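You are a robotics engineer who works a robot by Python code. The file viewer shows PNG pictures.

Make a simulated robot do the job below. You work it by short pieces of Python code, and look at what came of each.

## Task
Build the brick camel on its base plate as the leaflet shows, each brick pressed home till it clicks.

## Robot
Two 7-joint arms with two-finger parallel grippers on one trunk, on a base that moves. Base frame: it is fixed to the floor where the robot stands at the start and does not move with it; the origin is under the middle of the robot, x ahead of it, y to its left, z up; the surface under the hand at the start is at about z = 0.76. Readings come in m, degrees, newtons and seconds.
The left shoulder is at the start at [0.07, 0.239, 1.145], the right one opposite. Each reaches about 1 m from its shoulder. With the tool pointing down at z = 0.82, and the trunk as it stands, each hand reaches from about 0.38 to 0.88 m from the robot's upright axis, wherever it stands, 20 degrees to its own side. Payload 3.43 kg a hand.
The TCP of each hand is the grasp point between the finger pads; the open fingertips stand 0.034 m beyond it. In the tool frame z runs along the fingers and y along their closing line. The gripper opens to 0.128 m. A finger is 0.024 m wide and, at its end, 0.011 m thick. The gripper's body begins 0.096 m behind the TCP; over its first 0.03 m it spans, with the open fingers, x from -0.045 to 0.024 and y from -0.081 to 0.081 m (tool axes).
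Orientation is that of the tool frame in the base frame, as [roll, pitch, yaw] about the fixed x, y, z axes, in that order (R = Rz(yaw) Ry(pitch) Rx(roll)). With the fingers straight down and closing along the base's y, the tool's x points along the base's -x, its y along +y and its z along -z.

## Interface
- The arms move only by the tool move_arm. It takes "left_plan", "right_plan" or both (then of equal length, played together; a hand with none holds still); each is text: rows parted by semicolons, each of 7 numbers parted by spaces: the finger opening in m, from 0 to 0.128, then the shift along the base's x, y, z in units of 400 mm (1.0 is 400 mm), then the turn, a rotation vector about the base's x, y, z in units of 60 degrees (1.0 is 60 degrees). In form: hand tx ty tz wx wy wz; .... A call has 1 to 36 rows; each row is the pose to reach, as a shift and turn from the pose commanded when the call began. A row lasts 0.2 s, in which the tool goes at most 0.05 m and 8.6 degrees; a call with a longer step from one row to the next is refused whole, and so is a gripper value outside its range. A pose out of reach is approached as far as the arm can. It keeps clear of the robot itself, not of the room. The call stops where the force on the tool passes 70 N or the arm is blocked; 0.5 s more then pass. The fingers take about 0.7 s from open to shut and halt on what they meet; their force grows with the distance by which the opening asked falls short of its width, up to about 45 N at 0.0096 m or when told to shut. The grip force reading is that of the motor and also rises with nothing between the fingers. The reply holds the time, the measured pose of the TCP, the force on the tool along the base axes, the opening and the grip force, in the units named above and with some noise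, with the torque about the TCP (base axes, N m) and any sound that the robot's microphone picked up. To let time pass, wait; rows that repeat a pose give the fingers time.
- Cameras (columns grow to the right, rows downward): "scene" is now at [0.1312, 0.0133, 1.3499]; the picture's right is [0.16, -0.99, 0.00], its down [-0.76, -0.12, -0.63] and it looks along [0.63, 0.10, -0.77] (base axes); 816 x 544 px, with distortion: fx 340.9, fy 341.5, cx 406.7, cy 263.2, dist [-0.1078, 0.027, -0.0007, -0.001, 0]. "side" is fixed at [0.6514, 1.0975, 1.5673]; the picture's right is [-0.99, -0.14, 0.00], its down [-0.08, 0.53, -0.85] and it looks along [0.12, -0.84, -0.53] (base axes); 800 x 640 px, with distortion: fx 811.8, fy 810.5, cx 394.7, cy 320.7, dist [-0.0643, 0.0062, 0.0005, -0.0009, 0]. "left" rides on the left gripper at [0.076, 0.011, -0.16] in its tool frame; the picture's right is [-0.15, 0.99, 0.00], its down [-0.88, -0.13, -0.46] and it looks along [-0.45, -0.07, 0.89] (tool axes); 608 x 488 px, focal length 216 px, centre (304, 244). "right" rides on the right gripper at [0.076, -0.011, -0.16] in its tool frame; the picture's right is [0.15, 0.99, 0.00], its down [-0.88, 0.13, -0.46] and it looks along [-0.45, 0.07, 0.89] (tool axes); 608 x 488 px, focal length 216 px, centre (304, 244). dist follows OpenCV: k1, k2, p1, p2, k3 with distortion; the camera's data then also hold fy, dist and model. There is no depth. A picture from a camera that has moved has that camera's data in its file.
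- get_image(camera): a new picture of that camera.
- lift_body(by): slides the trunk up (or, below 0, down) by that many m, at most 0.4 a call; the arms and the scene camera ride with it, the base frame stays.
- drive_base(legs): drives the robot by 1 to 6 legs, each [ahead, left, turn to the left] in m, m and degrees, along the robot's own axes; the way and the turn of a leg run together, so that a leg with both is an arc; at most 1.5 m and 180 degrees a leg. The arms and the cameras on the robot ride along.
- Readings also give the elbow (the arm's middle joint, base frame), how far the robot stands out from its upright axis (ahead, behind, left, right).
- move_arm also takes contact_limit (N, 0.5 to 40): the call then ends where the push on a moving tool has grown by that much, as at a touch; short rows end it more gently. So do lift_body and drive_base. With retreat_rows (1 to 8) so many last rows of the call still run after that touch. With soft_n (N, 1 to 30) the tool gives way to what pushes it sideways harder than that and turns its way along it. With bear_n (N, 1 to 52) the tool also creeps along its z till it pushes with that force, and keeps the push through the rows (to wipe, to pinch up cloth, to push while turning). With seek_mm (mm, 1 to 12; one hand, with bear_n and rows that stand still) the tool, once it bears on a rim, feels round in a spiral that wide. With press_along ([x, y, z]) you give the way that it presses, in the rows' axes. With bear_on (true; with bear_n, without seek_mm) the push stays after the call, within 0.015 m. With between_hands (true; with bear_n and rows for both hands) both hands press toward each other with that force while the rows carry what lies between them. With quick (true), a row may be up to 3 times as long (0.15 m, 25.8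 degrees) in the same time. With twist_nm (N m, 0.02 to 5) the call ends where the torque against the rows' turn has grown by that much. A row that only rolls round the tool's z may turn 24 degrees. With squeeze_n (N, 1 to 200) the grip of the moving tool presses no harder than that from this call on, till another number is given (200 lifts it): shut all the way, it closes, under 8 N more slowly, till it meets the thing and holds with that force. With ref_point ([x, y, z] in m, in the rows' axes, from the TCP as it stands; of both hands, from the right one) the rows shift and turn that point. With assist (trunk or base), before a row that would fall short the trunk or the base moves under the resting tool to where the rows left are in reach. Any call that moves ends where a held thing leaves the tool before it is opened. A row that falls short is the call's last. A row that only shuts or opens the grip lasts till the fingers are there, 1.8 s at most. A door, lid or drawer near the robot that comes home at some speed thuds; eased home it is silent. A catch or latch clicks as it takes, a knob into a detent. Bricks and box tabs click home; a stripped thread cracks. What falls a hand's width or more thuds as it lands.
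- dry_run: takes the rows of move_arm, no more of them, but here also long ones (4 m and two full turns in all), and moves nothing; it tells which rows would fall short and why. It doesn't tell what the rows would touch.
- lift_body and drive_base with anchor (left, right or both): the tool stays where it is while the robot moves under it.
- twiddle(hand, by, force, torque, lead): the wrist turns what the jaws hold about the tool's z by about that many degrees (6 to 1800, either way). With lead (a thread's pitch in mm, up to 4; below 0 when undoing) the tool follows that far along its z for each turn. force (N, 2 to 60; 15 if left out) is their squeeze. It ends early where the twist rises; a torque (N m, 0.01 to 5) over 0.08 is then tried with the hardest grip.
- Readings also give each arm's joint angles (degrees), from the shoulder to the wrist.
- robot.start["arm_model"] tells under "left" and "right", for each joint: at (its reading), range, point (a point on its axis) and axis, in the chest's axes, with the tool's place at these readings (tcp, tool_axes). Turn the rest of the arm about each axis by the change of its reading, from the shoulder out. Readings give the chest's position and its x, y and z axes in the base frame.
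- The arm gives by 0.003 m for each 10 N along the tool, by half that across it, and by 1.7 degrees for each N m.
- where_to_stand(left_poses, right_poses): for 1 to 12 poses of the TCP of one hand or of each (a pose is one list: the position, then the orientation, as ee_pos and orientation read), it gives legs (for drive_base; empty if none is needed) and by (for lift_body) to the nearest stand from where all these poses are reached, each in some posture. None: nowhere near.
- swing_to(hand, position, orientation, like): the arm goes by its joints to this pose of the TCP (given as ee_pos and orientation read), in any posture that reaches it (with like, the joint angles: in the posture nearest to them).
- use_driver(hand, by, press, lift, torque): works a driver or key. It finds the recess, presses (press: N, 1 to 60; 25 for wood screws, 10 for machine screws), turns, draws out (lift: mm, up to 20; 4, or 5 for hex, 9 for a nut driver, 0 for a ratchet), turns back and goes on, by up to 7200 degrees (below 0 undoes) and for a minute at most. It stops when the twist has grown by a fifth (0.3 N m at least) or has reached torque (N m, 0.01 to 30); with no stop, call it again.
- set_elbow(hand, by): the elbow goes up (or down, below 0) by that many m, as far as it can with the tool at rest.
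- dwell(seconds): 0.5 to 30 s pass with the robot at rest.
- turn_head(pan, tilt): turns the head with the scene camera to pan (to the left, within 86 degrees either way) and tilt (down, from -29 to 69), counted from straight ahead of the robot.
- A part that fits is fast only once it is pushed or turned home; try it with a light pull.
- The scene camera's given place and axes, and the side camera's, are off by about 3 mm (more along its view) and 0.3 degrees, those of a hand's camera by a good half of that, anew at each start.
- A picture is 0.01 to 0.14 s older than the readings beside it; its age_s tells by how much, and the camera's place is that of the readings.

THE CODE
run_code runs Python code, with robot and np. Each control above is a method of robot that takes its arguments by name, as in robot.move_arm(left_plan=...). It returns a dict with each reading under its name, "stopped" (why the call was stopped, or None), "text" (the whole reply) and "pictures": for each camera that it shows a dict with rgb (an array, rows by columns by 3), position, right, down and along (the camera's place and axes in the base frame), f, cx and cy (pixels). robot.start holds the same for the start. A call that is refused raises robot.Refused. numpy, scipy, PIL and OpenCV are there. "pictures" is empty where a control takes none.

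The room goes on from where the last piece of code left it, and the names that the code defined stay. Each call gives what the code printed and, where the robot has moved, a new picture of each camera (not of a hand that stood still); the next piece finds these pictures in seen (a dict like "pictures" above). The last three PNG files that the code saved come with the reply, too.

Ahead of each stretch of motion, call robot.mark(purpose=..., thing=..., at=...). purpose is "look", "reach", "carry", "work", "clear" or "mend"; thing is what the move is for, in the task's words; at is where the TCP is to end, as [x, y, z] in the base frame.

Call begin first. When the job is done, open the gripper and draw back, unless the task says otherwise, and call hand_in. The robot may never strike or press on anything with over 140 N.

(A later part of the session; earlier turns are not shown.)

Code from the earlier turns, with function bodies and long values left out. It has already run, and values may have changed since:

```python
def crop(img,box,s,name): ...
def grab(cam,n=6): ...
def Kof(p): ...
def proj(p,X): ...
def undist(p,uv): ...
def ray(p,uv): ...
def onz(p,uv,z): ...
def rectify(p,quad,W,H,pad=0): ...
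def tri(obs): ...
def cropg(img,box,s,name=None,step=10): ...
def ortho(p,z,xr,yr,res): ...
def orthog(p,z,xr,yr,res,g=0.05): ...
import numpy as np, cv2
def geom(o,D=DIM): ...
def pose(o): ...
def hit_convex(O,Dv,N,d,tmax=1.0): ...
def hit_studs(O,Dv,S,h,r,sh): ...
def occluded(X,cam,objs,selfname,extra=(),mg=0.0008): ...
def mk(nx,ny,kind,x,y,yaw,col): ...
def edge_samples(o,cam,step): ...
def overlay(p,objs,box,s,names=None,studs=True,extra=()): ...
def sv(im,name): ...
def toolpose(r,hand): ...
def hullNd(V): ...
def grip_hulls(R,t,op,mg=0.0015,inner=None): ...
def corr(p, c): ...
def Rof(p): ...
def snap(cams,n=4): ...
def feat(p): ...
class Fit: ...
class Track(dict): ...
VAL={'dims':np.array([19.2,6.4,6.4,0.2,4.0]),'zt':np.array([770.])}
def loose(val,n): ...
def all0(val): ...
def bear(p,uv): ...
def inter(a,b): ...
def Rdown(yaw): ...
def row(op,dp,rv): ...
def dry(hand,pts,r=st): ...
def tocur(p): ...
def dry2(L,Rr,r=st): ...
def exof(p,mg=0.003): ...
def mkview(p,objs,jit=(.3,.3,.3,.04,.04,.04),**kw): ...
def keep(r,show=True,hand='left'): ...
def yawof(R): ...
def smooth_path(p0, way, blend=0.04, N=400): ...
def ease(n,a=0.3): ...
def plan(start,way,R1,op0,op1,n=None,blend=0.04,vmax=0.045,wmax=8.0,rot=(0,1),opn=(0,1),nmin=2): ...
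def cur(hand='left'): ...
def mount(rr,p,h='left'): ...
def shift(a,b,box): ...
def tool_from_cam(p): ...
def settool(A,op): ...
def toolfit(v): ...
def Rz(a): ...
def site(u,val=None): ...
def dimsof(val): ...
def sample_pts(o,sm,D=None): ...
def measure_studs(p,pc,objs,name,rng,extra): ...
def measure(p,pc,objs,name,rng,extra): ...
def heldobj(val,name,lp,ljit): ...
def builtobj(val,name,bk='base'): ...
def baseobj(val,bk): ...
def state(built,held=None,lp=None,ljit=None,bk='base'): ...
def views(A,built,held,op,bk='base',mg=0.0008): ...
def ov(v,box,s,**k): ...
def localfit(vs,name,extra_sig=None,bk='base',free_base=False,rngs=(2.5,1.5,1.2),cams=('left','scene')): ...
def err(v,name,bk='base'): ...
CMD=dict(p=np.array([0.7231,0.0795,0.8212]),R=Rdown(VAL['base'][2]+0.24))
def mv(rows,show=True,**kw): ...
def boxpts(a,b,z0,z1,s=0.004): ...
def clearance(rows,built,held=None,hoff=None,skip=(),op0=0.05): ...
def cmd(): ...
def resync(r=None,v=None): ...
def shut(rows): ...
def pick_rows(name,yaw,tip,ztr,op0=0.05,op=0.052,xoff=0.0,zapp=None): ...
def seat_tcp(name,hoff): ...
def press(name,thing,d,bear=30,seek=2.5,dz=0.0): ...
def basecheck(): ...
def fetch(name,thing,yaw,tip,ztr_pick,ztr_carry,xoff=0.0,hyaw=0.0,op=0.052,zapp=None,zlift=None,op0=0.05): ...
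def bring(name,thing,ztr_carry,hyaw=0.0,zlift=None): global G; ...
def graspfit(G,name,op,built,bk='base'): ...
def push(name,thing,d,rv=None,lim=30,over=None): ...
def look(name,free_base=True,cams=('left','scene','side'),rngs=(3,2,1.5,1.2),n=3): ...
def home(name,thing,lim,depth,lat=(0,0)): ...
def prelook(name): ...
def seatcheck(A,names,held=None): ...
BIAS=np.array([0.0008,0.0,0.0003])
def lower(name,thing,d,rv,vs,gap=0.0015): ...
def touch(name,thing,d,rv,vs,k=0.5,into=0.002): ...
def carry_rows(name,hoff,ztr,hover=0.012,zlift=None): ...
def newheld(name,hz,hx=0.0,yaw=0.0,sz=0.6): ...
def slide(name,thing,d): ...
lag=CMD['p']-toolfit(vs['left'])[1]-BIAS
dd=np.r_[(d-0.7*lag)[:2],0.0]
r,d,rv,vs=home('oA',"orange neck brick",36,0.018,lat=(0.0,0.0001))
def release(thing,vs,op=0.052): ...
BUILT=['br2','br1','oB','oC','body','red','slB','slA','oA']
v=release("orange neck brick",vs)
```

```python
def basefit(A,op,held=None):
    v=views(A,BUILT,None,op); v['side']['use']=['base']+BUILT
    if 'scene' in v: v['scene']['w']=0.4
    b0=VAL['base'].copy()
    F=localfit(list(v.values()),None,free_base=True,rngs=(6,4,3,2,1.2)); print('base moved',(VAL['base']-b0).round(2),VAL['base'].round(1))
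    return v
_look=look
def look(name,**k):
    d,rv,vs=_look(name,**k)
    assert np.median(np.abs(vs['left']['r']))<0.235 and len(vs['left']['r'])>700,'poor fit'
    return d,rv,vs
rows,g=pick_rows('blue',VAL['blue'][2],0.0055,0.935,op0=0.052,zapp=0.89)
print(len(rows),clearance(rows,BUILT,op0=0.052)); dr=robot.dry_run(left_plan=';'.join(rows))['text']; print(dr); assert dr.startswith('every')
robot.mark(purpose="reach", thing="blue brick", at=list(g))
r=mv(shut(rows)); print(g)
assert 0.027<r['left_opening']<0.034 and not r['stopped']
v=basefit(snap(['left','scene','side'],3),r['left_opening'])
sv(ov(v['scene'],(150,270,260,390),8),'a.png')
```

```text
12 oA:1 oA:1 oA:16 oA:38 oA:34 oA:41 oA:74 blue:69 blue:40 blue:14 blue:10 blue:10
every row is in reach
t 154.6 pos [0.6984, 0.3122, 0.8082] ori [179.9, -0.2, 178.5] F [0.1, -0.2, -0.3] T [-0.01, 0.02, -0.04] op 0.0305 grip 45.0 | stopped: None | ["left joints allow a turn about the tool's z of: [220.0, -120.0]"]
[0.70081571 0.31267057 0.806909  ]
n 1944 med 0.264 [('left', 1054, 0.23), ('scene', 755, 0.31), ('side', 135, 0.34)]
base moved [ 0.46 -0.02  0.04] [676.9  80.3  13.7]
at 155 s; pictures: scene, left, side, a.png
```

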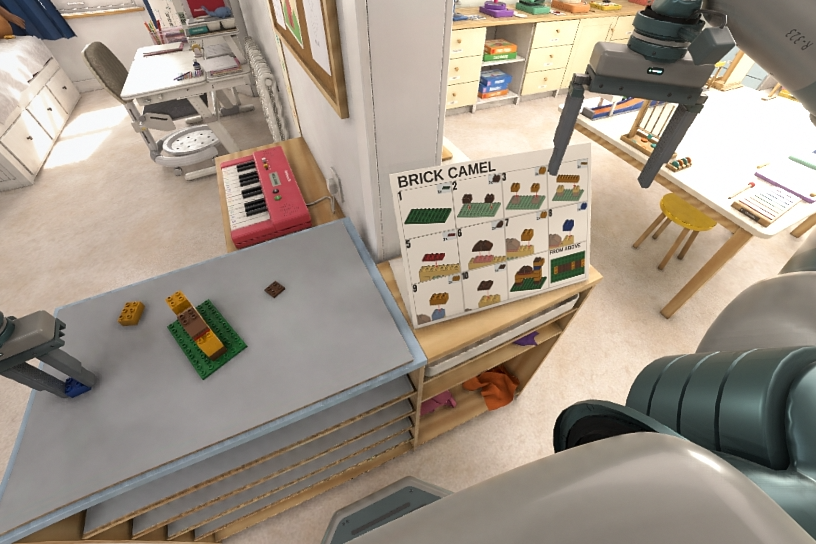

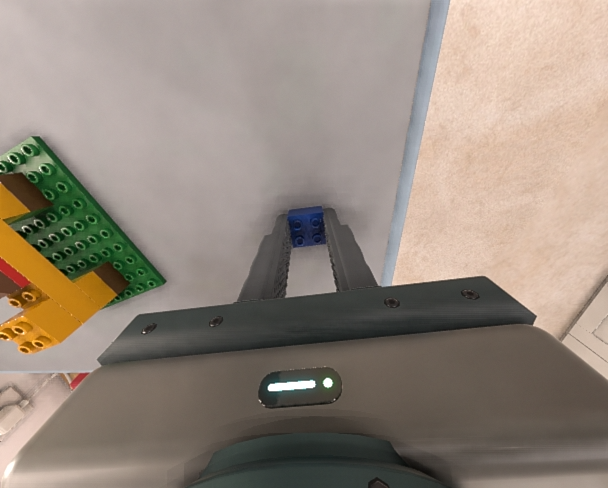

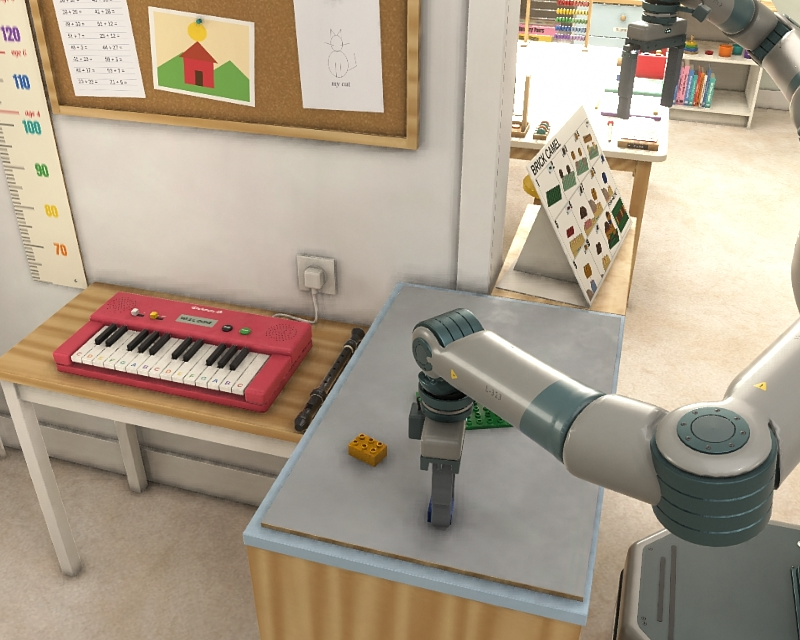

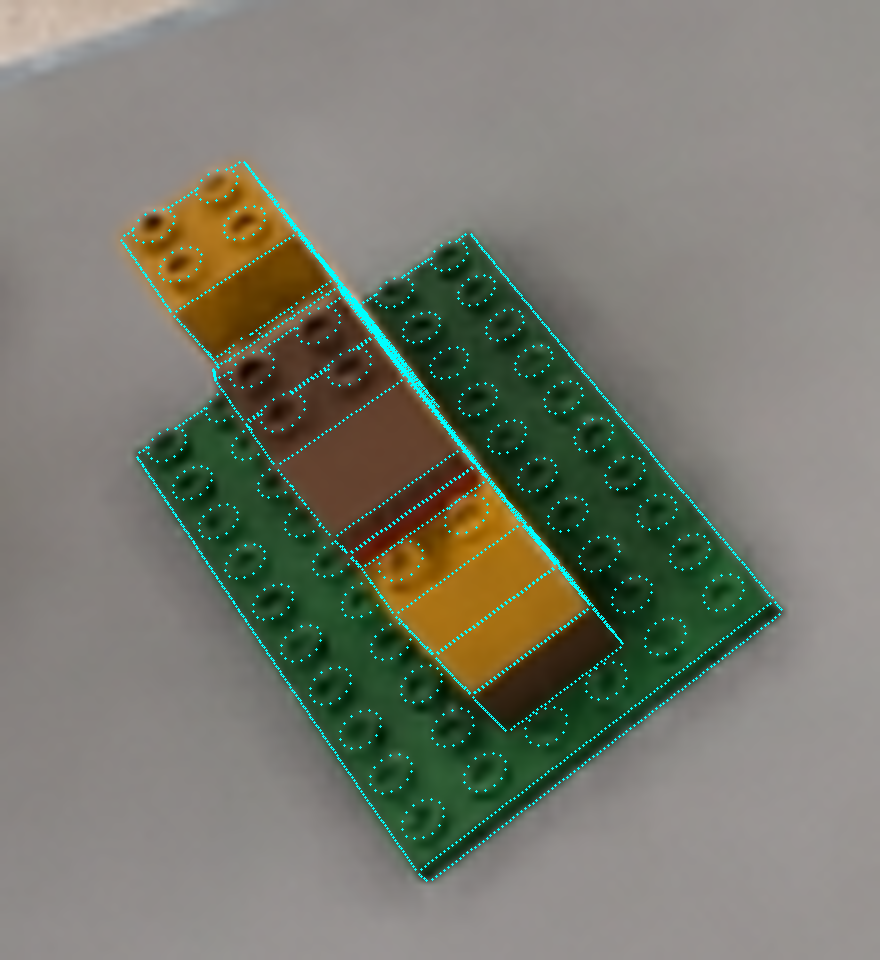

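```python
d,rv,vs=bring('blue',"blue brick",0.94,zlift=0.915)
r=lower('blue',"blue brick",d,rv,vs)
d,rv,vs=look('blue')
sv(ov(vs['left'],(235,70,385,270),6),'a.png')
if np.hypot(*d[:2])<0.0016:
    d,rv,vs=touch('blue',"blue brick",d,rv,vs)
```

```text
n 1063 med 0.224 [('left', 1063, 0.23)]
in hand [-2.04  0.77 40.22] [-0.63 -0.23 -0.01] tool [0.6985 0.3122 0.8076] jit sd [0.7  0.66 0.4  0.06 0.07 0.09] {'base': 545, 'br1': 64, 'br2': 69, 'oA': 92, 'oB': 52, 'oC': 31, 'blue': 89, 'red': 23, 'body': 88, 'slB': 10}
13 head:100 head:103 head:107 head:112 head:122 head:117 oA:89 oA:61 oA:44 slB:41 slB:30 oA:15 oA:8
t 157.8 pos [0.7233, 0.0894, 0.903] ori [-179.9, 0.0, -166.4] F [0.3, 1.0, -0.4] T [0.02, -0.03, 0.05] op 0.0304 grip 44.9 | stopped: None | ["left joints allow a turn about the tool's z of: [250.0, -90.0]"]
n 2940 med 0.206 [('left', 1074, 0.19), ('scene', 770, 0.33), ('side', 1096, 0.18)]
base [676.34  80.16  13.67] +- [0.12 0.13 0.05]
h_blue [-1.73  0.6  39.72 -0.07  0.08 -0.02] +- [0.13 0.09 0.21 0.18 0.34 0.19]
to go (mm) world [ -1.26   1.01 -11.41] plate axes [ -0.99   1.28 -11.41] brick rot [-0.08  0.16 -0.1 ]
tool by vision [0.7226 0.0901 0.9017] CMD-vision [-0.09  1.03  0.64] read-vision [ 0.7  -0.75  1.26] yaw cmd-vis 0.03
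t 159.3 pos [0.7222, 0.0907, 0.8967] ori [-179.9, 0.0, -166.4] F [-0.8, 0.5, -0.6] T [0.01, 0.02, 0.01] op 0.0304 grip 44.8 | stopped: None | ["left joints allow a turn about the tool's z of: [250.0, -90.0]"]
n 2841 med 0.204 [('left', 1010, 0.18), ('scene', 740, 0.34), ('side', 1091, 0.18)]
base [676.39  80.16  13.68] +- [0.12 0.13 0.05]
h_blue [-1.78  0.58 39.72 -0.1   0.05  0.  ] +- [0.13 0.09 0.21 0.19 0.34 0.19]
to go (mm) world [-0.3   0.5  -5.83] plate axes [-0.17  0.55 -5.83] brick rot [-0.05  0.15 -0.15]
tool by vision [0.7216 0.0907 0.8962] CMD-vision [0.41 0.59 0.6 ] read-vision [0.55 0.04 0.54] yaw cmd-vis 0.1
t 160.5 pos [0.7222, 0.092, 0.8952] ori [-179.9, 0.0, -166.3] F [0.3, -0.8, 2.1] T [-0.01, -0.02, 0.04] op 0.0304 grip 44.7 | stopped: None | ["left joints allow a turn about the tool's z of: [250.0, -90.0]"]
n 2879 med 0.21 [('left', 1081, 0.2), ('scene', 719, 0.34), ('side', 1079, 0.18)]
base [676.43  80.03  13.57] +- [0.12 0.13 0.05]
h_blue [-1.78  0.57 39.78 -0.08  0.06 -0.01] +- [0.13 0.09 0.21 0.18 0.34 0.19]
to go (mm) world [-0.04 -0.16 -3.29] plate axes [-0.08 -0.15 -3.29] brick rot [-0.08  0.15  0.04]
tool by vision [0.7215 0.0911 0.8937] CMD-vision [ 0.5   0.33 -0.4 ] read-vision [0.75 0.88 1.52] yaw cmd-vis 0.12
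at 161 s; pictures: scene, left, side, a.png
```

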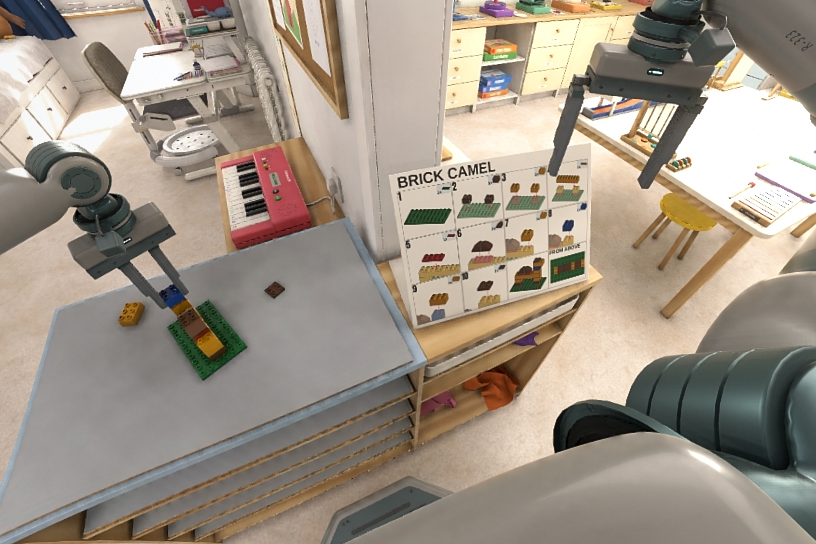

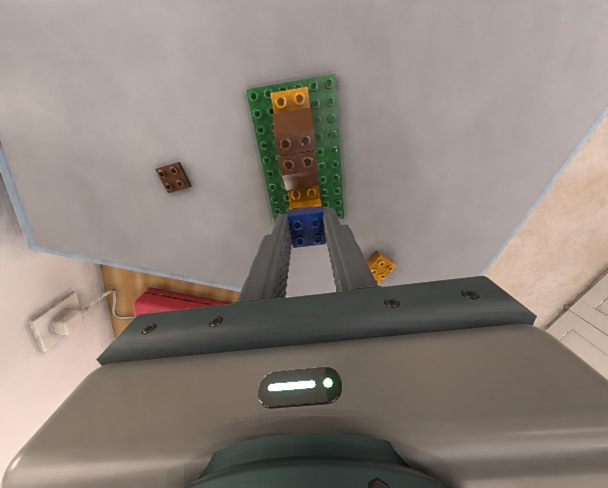

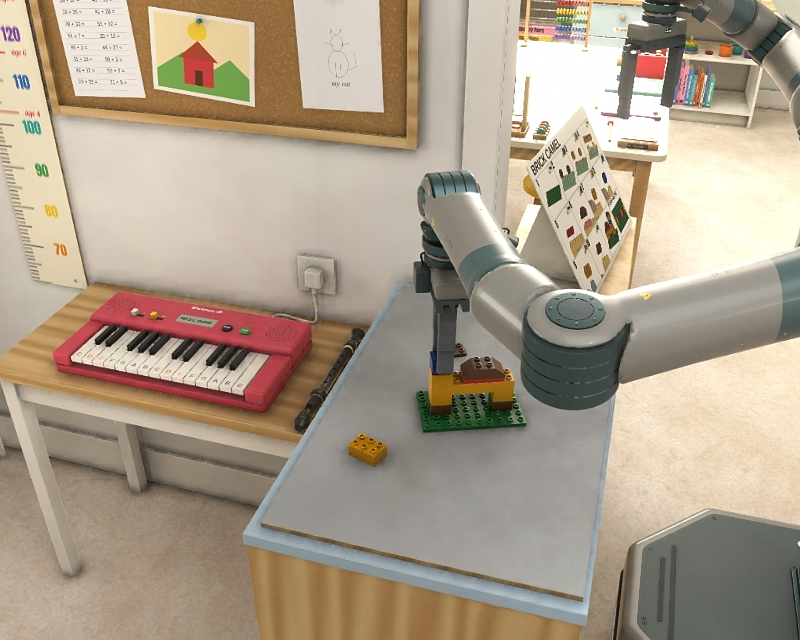

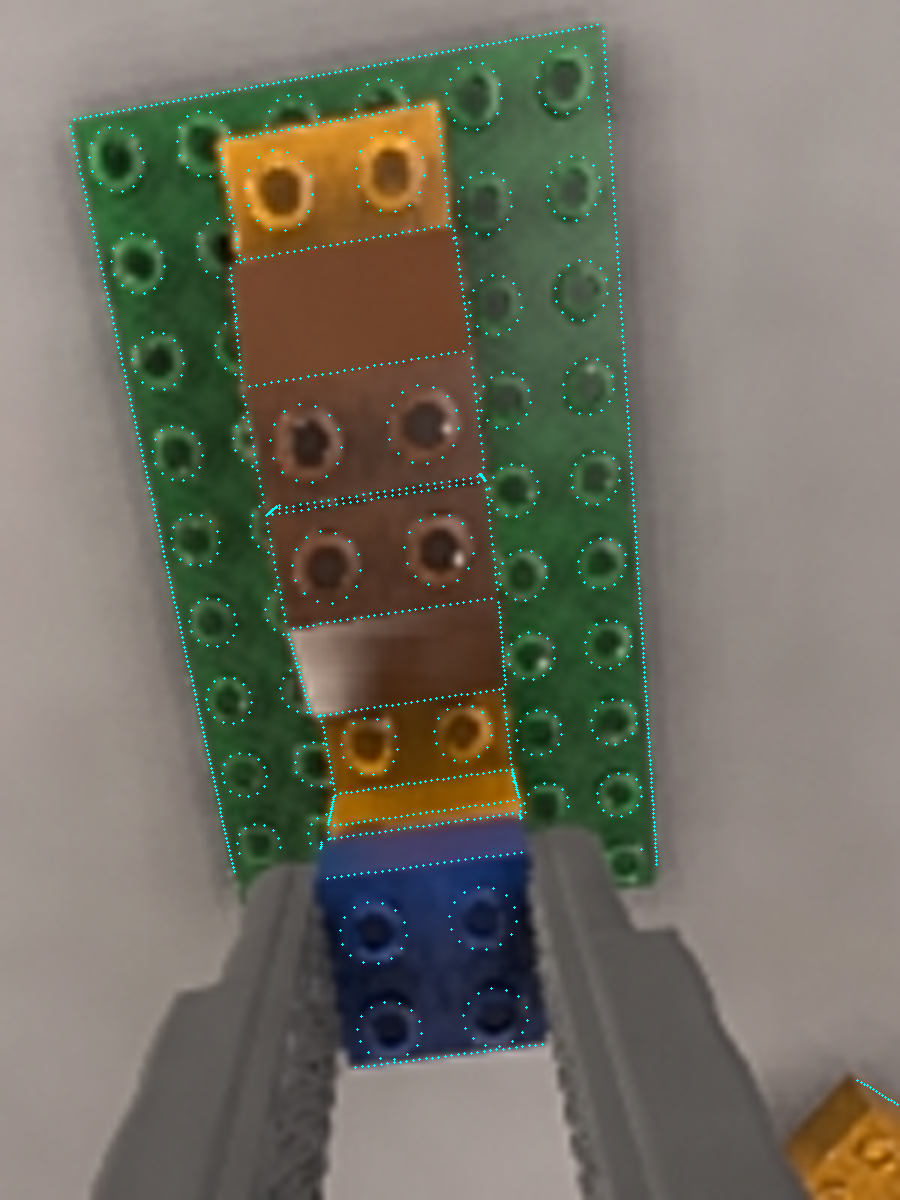

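```python
def release(thing,vs,op=0.044,shift=-0.003):
    tt=toolfit(vs['left'])[1]
    up=max(0,tt[2]-CMD['p'][2]-0.0008); s=Rz(VAL['base'][2])[:,1]*shift
    robot.mark(purpose="clear", thing=thing, at=list(cur()[1]+s))
    last=row(op,s+[0,0,up],[0,0,0])
    if up>0.002: r=mv([row(0,[0,0,up*0.6],[0,0,0]),row(0,[0,0,up*0.9],[0,0,0]),row(0,[0,0,up],[0,0,0]),last])
    else: r=mv([last])
    return basefit(snap(['left','side'],3),r['left_opening'])
r,d,rv,vs=home('blue',"blue brick",36,0.018,lat=(0.0,0.0))
crop(vs['side']['p']['rgb'],(400,315,535,440),8,'b.png')
if 'click' in r['text'] and abs(d[2])<0.0008:
    BUILT=BUILT+['blue']
    v=release("blue brick",vs); sv(ov(v['left'],(225,55,395,280),5),'a.png')
```

```text
t 162.6 pos [0.7213, 0.0926, 0.8916] ori [-179.8, 0.3, -166.2] F [-0.6, 4.2, 31.2] T [0.16, 0.11, 0.01] op 0.0304 grip 45.2 | stopped: None | ["left joints allow a turn about the tool's z of: [250.0, -90.0]", 'heard: click']
n 2858 med 0.203 [('left', 1055, 0.2), ('scene', 733, 0.3), ('side', 1070, 0.17)]
base [676.42  80.2   13.54] +- [0.12 0.13 0.05]
h_blue [-1.76  0.51 39.62 -0.07  0.05  0.07] +- [0.12 0.08 0.21 0.18 0.33 0.18]
to go (mm) world [-0.06  0.05  0.2 ] plate axes [-0.05  0.06  0.2 ] brick rot [-0.08 -0.16  0.14]
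tool by vision [0.7213 0.0911 0.89  ] CMD-vision [  0.7    0.34 -14.74] read-vision [0.05 1.49 1.58] yaw cmd-vis 0.06
t 164.1 pos [0.7214, 0.0881, 0.8887] ori [179.7, -0.2, -166.3] F [-0.2, -0.3, 0.9] T [0.0, -0.01, -0.03] op 0.044 grip 0.0 | stopped: None | ["left joints allow a turn about the tool's z of: [250.0, -90.0]"]
n 2027 med 0.195 [('left', 1052, 0.2), ('side', 975, 0.19)]
base moved [ 0.01  0.   -0.03] [676.4  80.2  13.5]
at 164 s; pictures: scene, left, side, b.png, a.png
```

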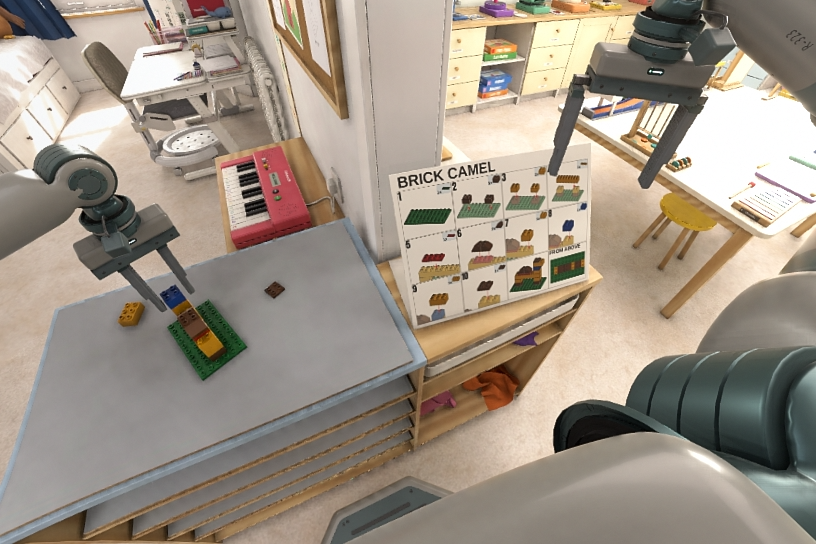

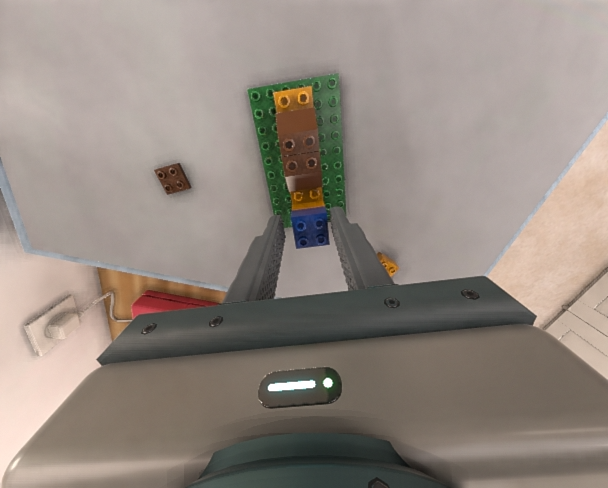

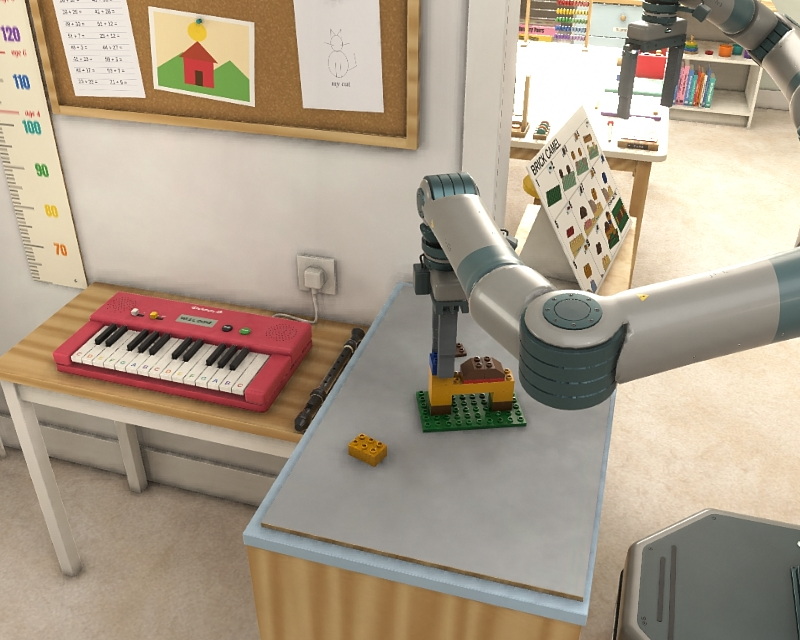

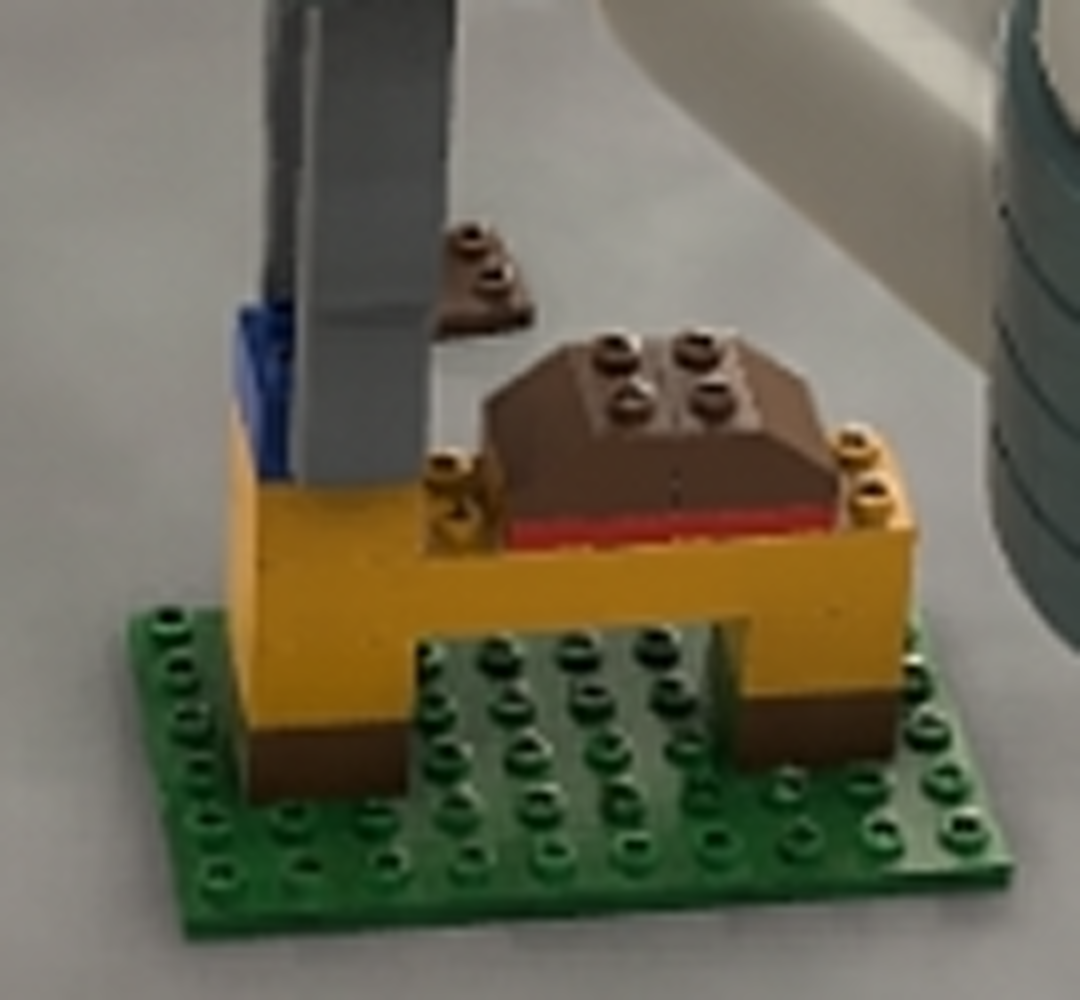

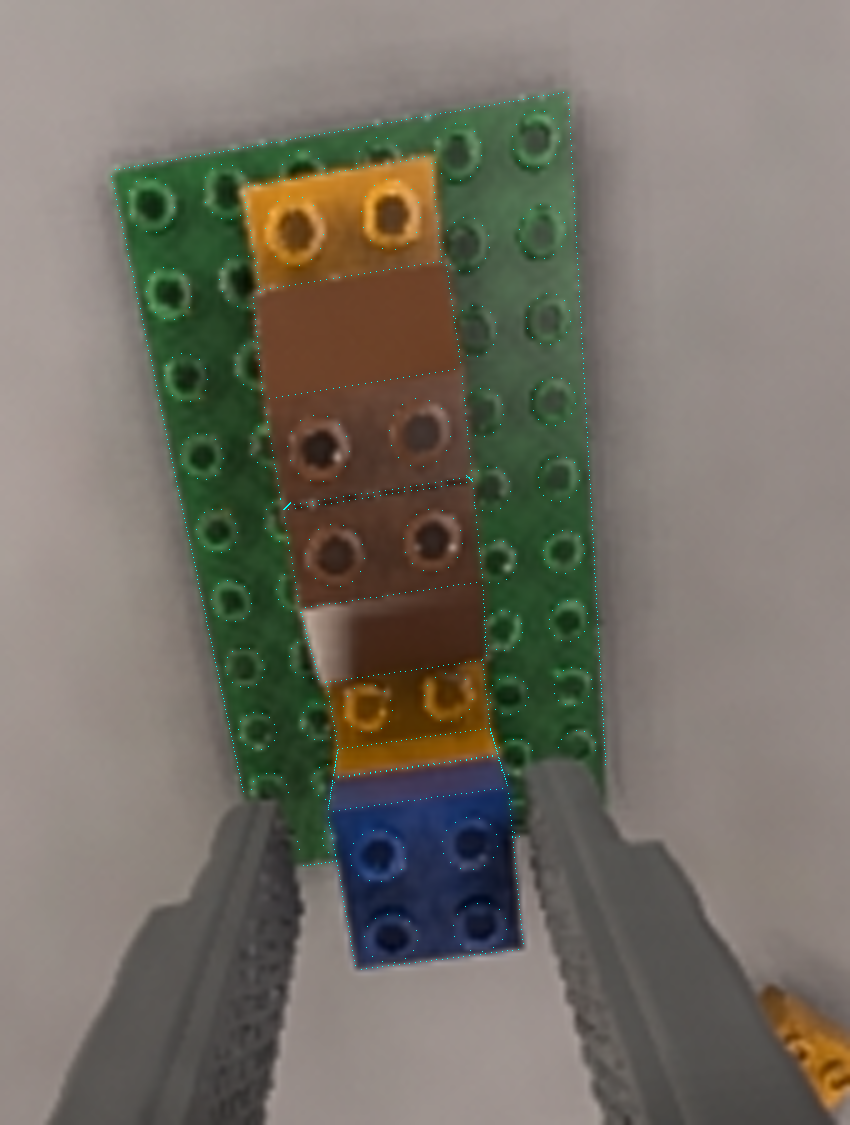

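```python
d,rv,vs=fetch('head',"orange head brick",VAL['head'][2],0.0055,0.95,0.958,xoff=-0.007,zapp=0.90,zlift=0.94,op0=0.044)
r=lower('head',"orange head brick",d,rv,vs)
d,rv,vs=look('head')
sv(ov(vs['left'],(235,70,385,280),6),'a.png'); sv(ov(vs['side'],(400,310,535,440),8),'b.png')
```

```text
12 blue:3 blue:3 blue:10 blue:29 blue:23 blue:23 blue:39 head:60 head:30 head:11 head:10 head:10
every row is in reach
t 167.4 pos [0.8122, 0.2098, 0.8066] ori [179.8, -0.1, 152.9] F [-0.5, -0.3, -0.6] T [-0.01, -0.02, -0.01] op 0.0307 grip 44.8 | stopped: None | ["left joints allow a turn about the tool's z of: [190.0, -150.0]"]
aim [0.8113 0.2094 0.8069]
n 1426 med 0.195 [('left', 1426, 0.19)]
in hand [-6.27  0.6  38.25] [ 0.14 -0.31 -0.18] tool [0.8113 0.2087 0.8057] jit sd [0.7  0.63 0.34 0.05 0.06 0.08] {'base': 598, 'br1': 50, 'br2': 103, 'oA': 83, 'oB': 83, 'oC': 27, 'head': 140, 'blue': 133, 'red': 48, 'body': 126, 'slB': 35}
12 blue:52 blue:58 base:69 base:82 blue:87 blue:77 blue:54 blue:41 blue:41 blue:30 blue:15 blue:8
t 171.1 pos [0.7246, 0.092, 0.9205] ori [179.9, -0.2, -166.5] F [-0.7, 0.8, -0.7] T [0.01, 0.0, -0.01] op 0.0307 grip 45.1 | stopped: None | ["left joints allow a turn about the tool's z of: [250.0, -90.0]"]
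n 2995 med 0.223 [('left', 1152, 0.21), ('scene', 777, 0.3), ('side', 1066, 0.2)]
base [676.32  80.01  13.59] +- [0.18 0.16 0.06]
h_head [-5.69  0.57 37.7  -0.03  0.16 -0.01] +- [0.12 0.07 0.19 0.15 0.31 0.18]
to go (mm) world [ -0.02   0.25 -12.02] plate axes [  0.04   0.25 -12.02] brick rot [ 0.06  0.51 -0.11]
tool by vision [0.7255 0.0916 0.9196] CMD-vision [0.3  0.23 0.05] read-vision [-0.86  0.37  0.94] yaw cmd-vis -0.01
t 172.7 pos [0.724, 0.0917, 0.9143] ori [-180.0, -0.2, -166.6] F [0.0, -0.9, 0.5] T [0.01, -0.04, 0.02] op 0.0307 grip 44.8 | stopped: None | ["left joints allow a turn about the tool's z of: [250.0, -90.0]"]
n 2962 med 0.224 [('left', 1143, 0.21), ('scene', 774, 0.33), ('side', 1045, 0.2)]
base [676.36  80.02  13.57] +- [0.17 0.16 0.06]
h_head [-5.91  0.53 37.78  0.    0.03  0.02] +- [0.12 0.07 0.19 0.15 0.31 0.17]
to go (mm) world [ 0.8  -0.12 -5.37] plate axes [ 0.75 -0.3  -5.37] brick rot [ 0.11  0.37 -0.06]
tool by vision [0.7245 0.092  0.913 ] CMD-vision [ 1.72 -0.05  0.92] read-vision [-0.47 -0.25  1.3 ] yaw cmd-vis 0.09
at 173 s; pictures: scene, left, side, a.png, b.png
```

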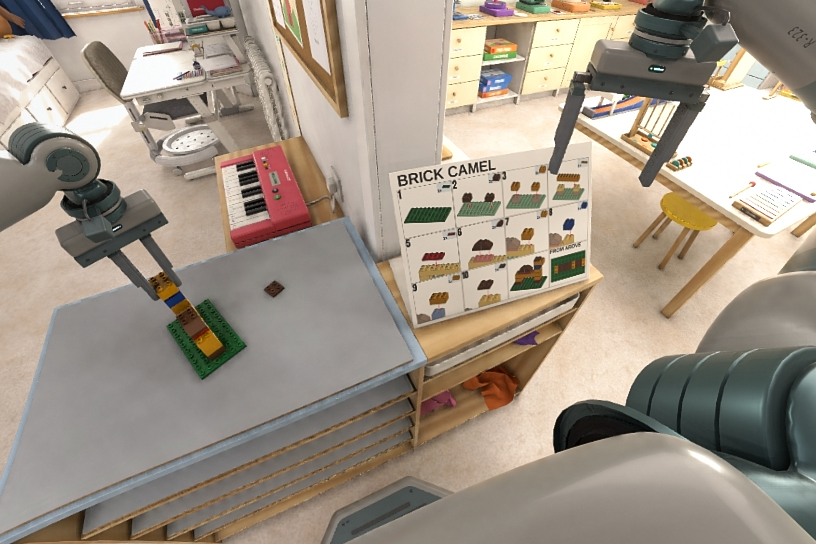

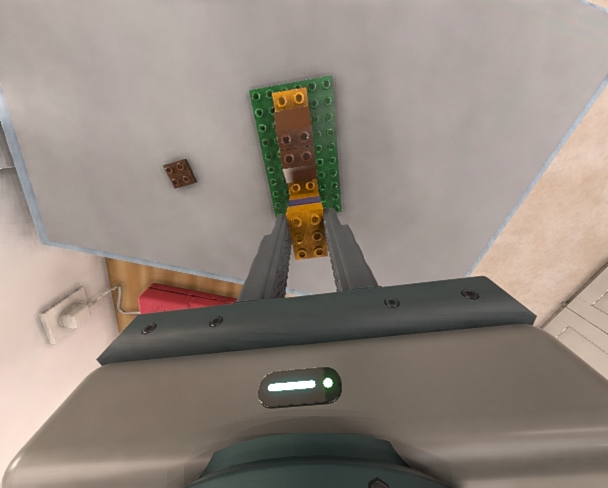

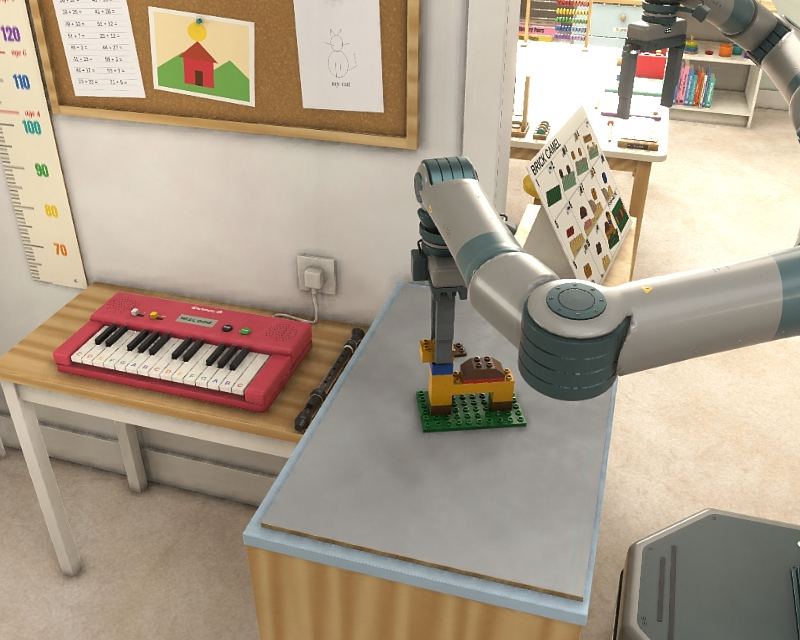

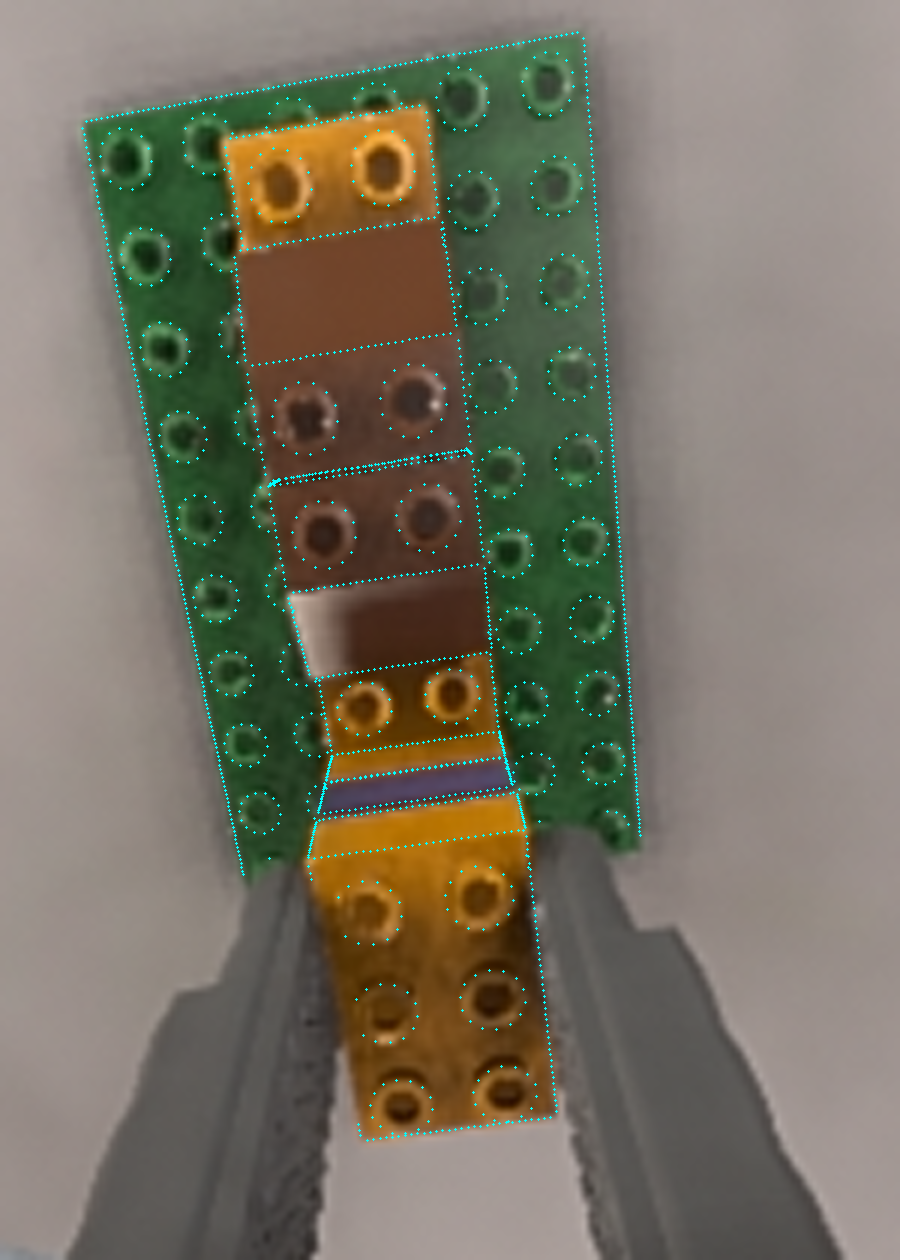

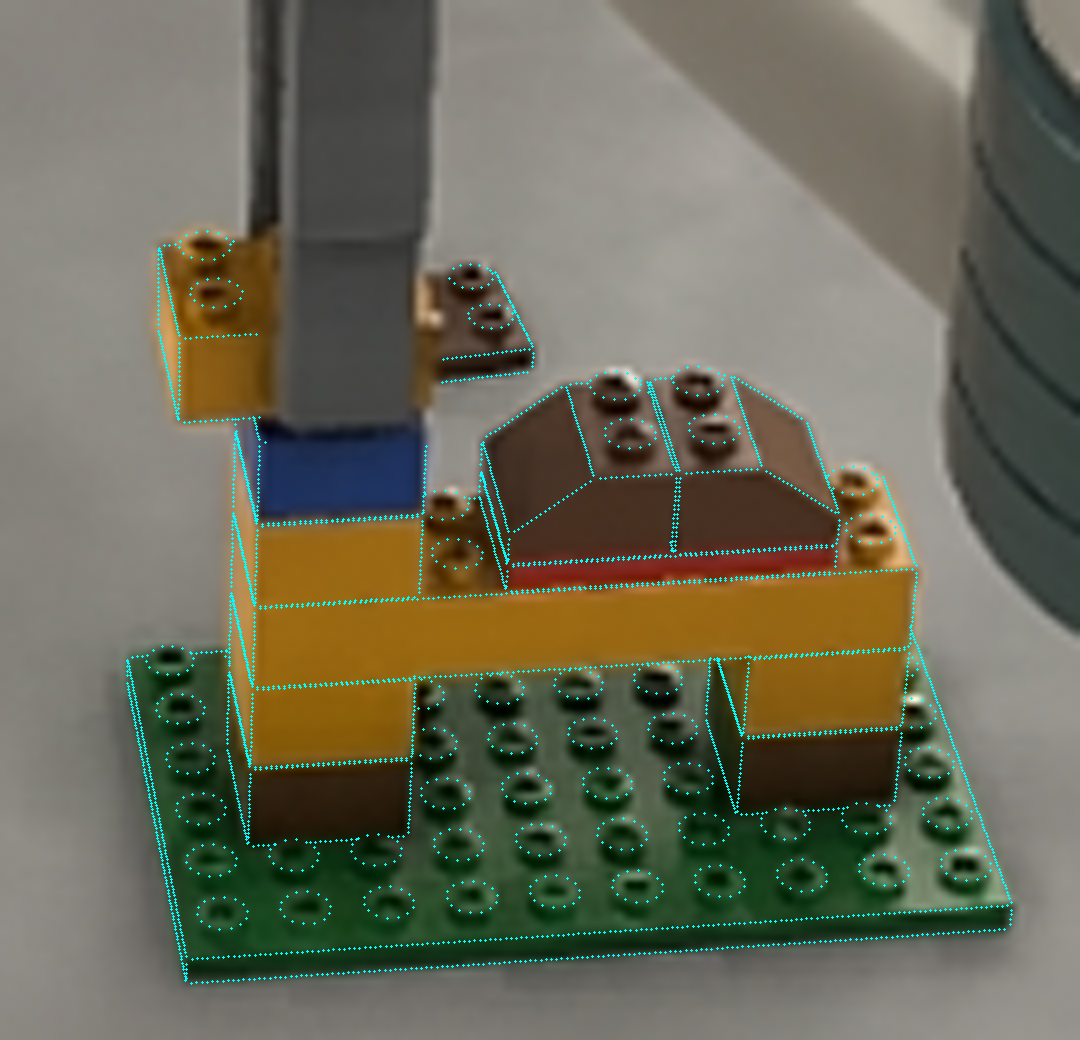

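```python
d,rv,vs=touch('head',"orange head brick",d,rv,vs)
```

```text
t 174.2 pos [0.7258, 0.0928, 0.9126] ori [-180.0, -0.3, -166.6] F [0.4, -1.0, 1.4] T [-0.06, -0.05, -0.03] op 0.0307 grip 44.7 | stopped: None | ["left joints allow a turn about the tool's z of: [250.0, -90.0]"]
n 2900 med 0.213 [('left', 1100, 0.19), ('scene', 758, 0.33), ('side', 1042, 0.19)]
base [676.58  80.05  13.67] +- [0.17 0.16 0.06]
h_head [-5.89  0.58 37.72  0.    0.03 -0.04] +- [0.12 0.07 0.19 0.15 0.31 0.18]
to go (mm) world [ 0.25 -0.06 -3.51] plate axes [ 0.23 -0.12 -3.51] brick rot [ 0.02  0.43 -0.23]
tool by vision [0.7253 0.092  0.9111] CMD-vision [ 1.26 -0.21 -0.35] read-vision [0.53 0.78 1.52] yaw cmd-vis 0.17
at 174 s; pictures: scene, side
```

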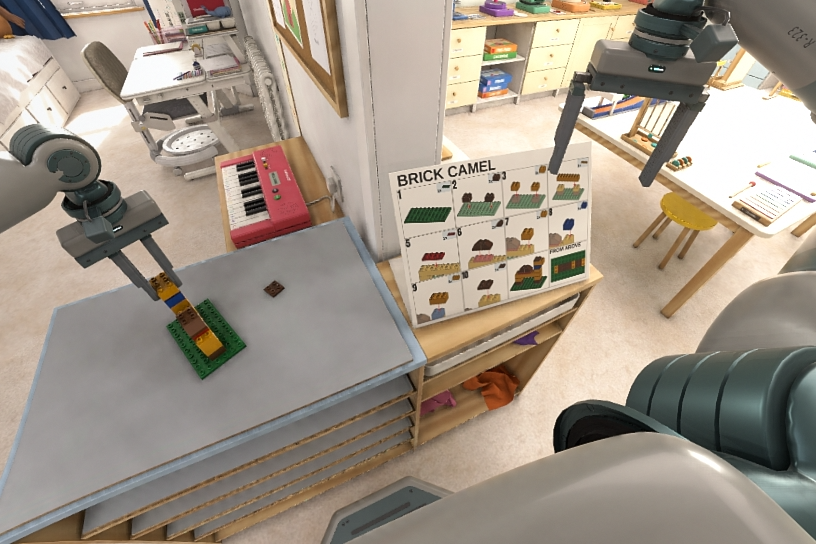

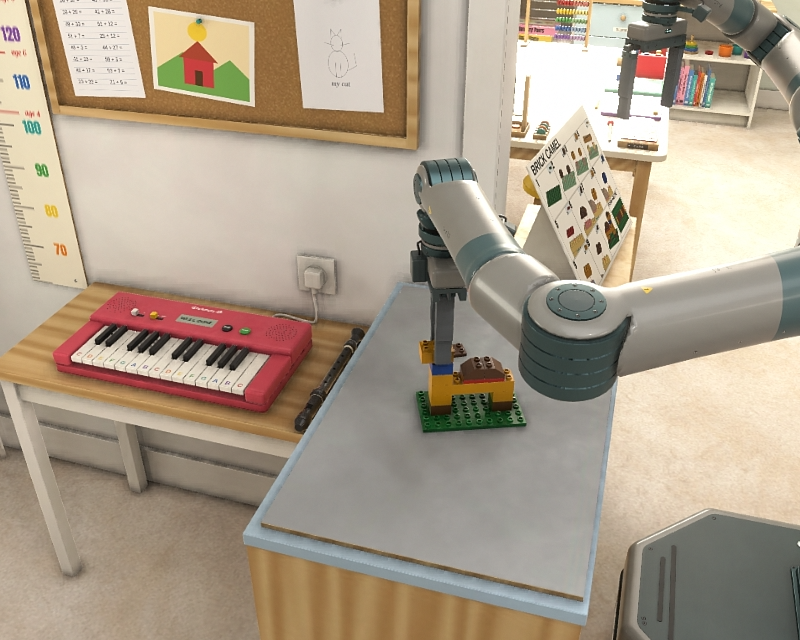

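```python
r,d,rv,vs=home('head',"orange head brick",36,0.018,lat=(-0.0003,0.0003))
crop(vs['side']['p']['rgb'],(400,310,535,440),8,'b.png')
if 'click' in r['text'] and abs(d[2])<0.0008:
    BUILT=BUILT+['head']
    v=release("orange head brick",vs); sv(ov(v['left'],(225,55,395,280),5),'a.png')
```

```text
t 176.3 pos [0.7256, 0.0921, 0.9105] ori [-180.0, -0.1, -166.5] F [-0.5, 4.7, 31.6] T [0.13, 0.22, -0.01] op 0.0307 grip 45.1 | stopped: None | ["left joints allow a turn about the tool's z of: [250.0, -90.0]", 'heard: click']
n 2915 med 0.208 [('left', 1131, 0.19), ('scene', 762, 0.33), ('side', 1022, 0.19)]
base [676.52  80.35  13.8 ] +- [0.17 0.16 0.06]
h_head [-5.87  0.57 37.7  -0.02  0.03 -0.01] +- [0.12 0.07 0.19 0.15 0.31 0.18]
to go (mm) world [ 0.24  0.08 -0.03] plate axes [ 0.25  0.02 -0.03] brick rot [ 0.01  0.19 -0.31]
tool by vision [0.7251 0.0923 0.9076] CMD-vision [  1.18  -0.21 -14.82] read-vision [ 0.55 -0.22  2.94] yaw cmd-vis 0.11
t 177.8 pos [0.7262, 0.0886, 0.907] ori [179.8, -0.2, -166.5] F [-0.3, 0.4, 0.3] T [0.01, 0.0, -0.01] op 0.0446 grip 0.0 | stopped: None | ["left joints allow a turn about the tool's z of: [250.0, -90.0]"]
n 2212 med 0.194 [('left', 1195, 0.19), ('side', 1017, 0.2)]
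base moved [ 0.06  0.05 -0.08] [676.6  80.4  13.7]
at 178 s; pictures: scene, left, side, b.png, a.png
```

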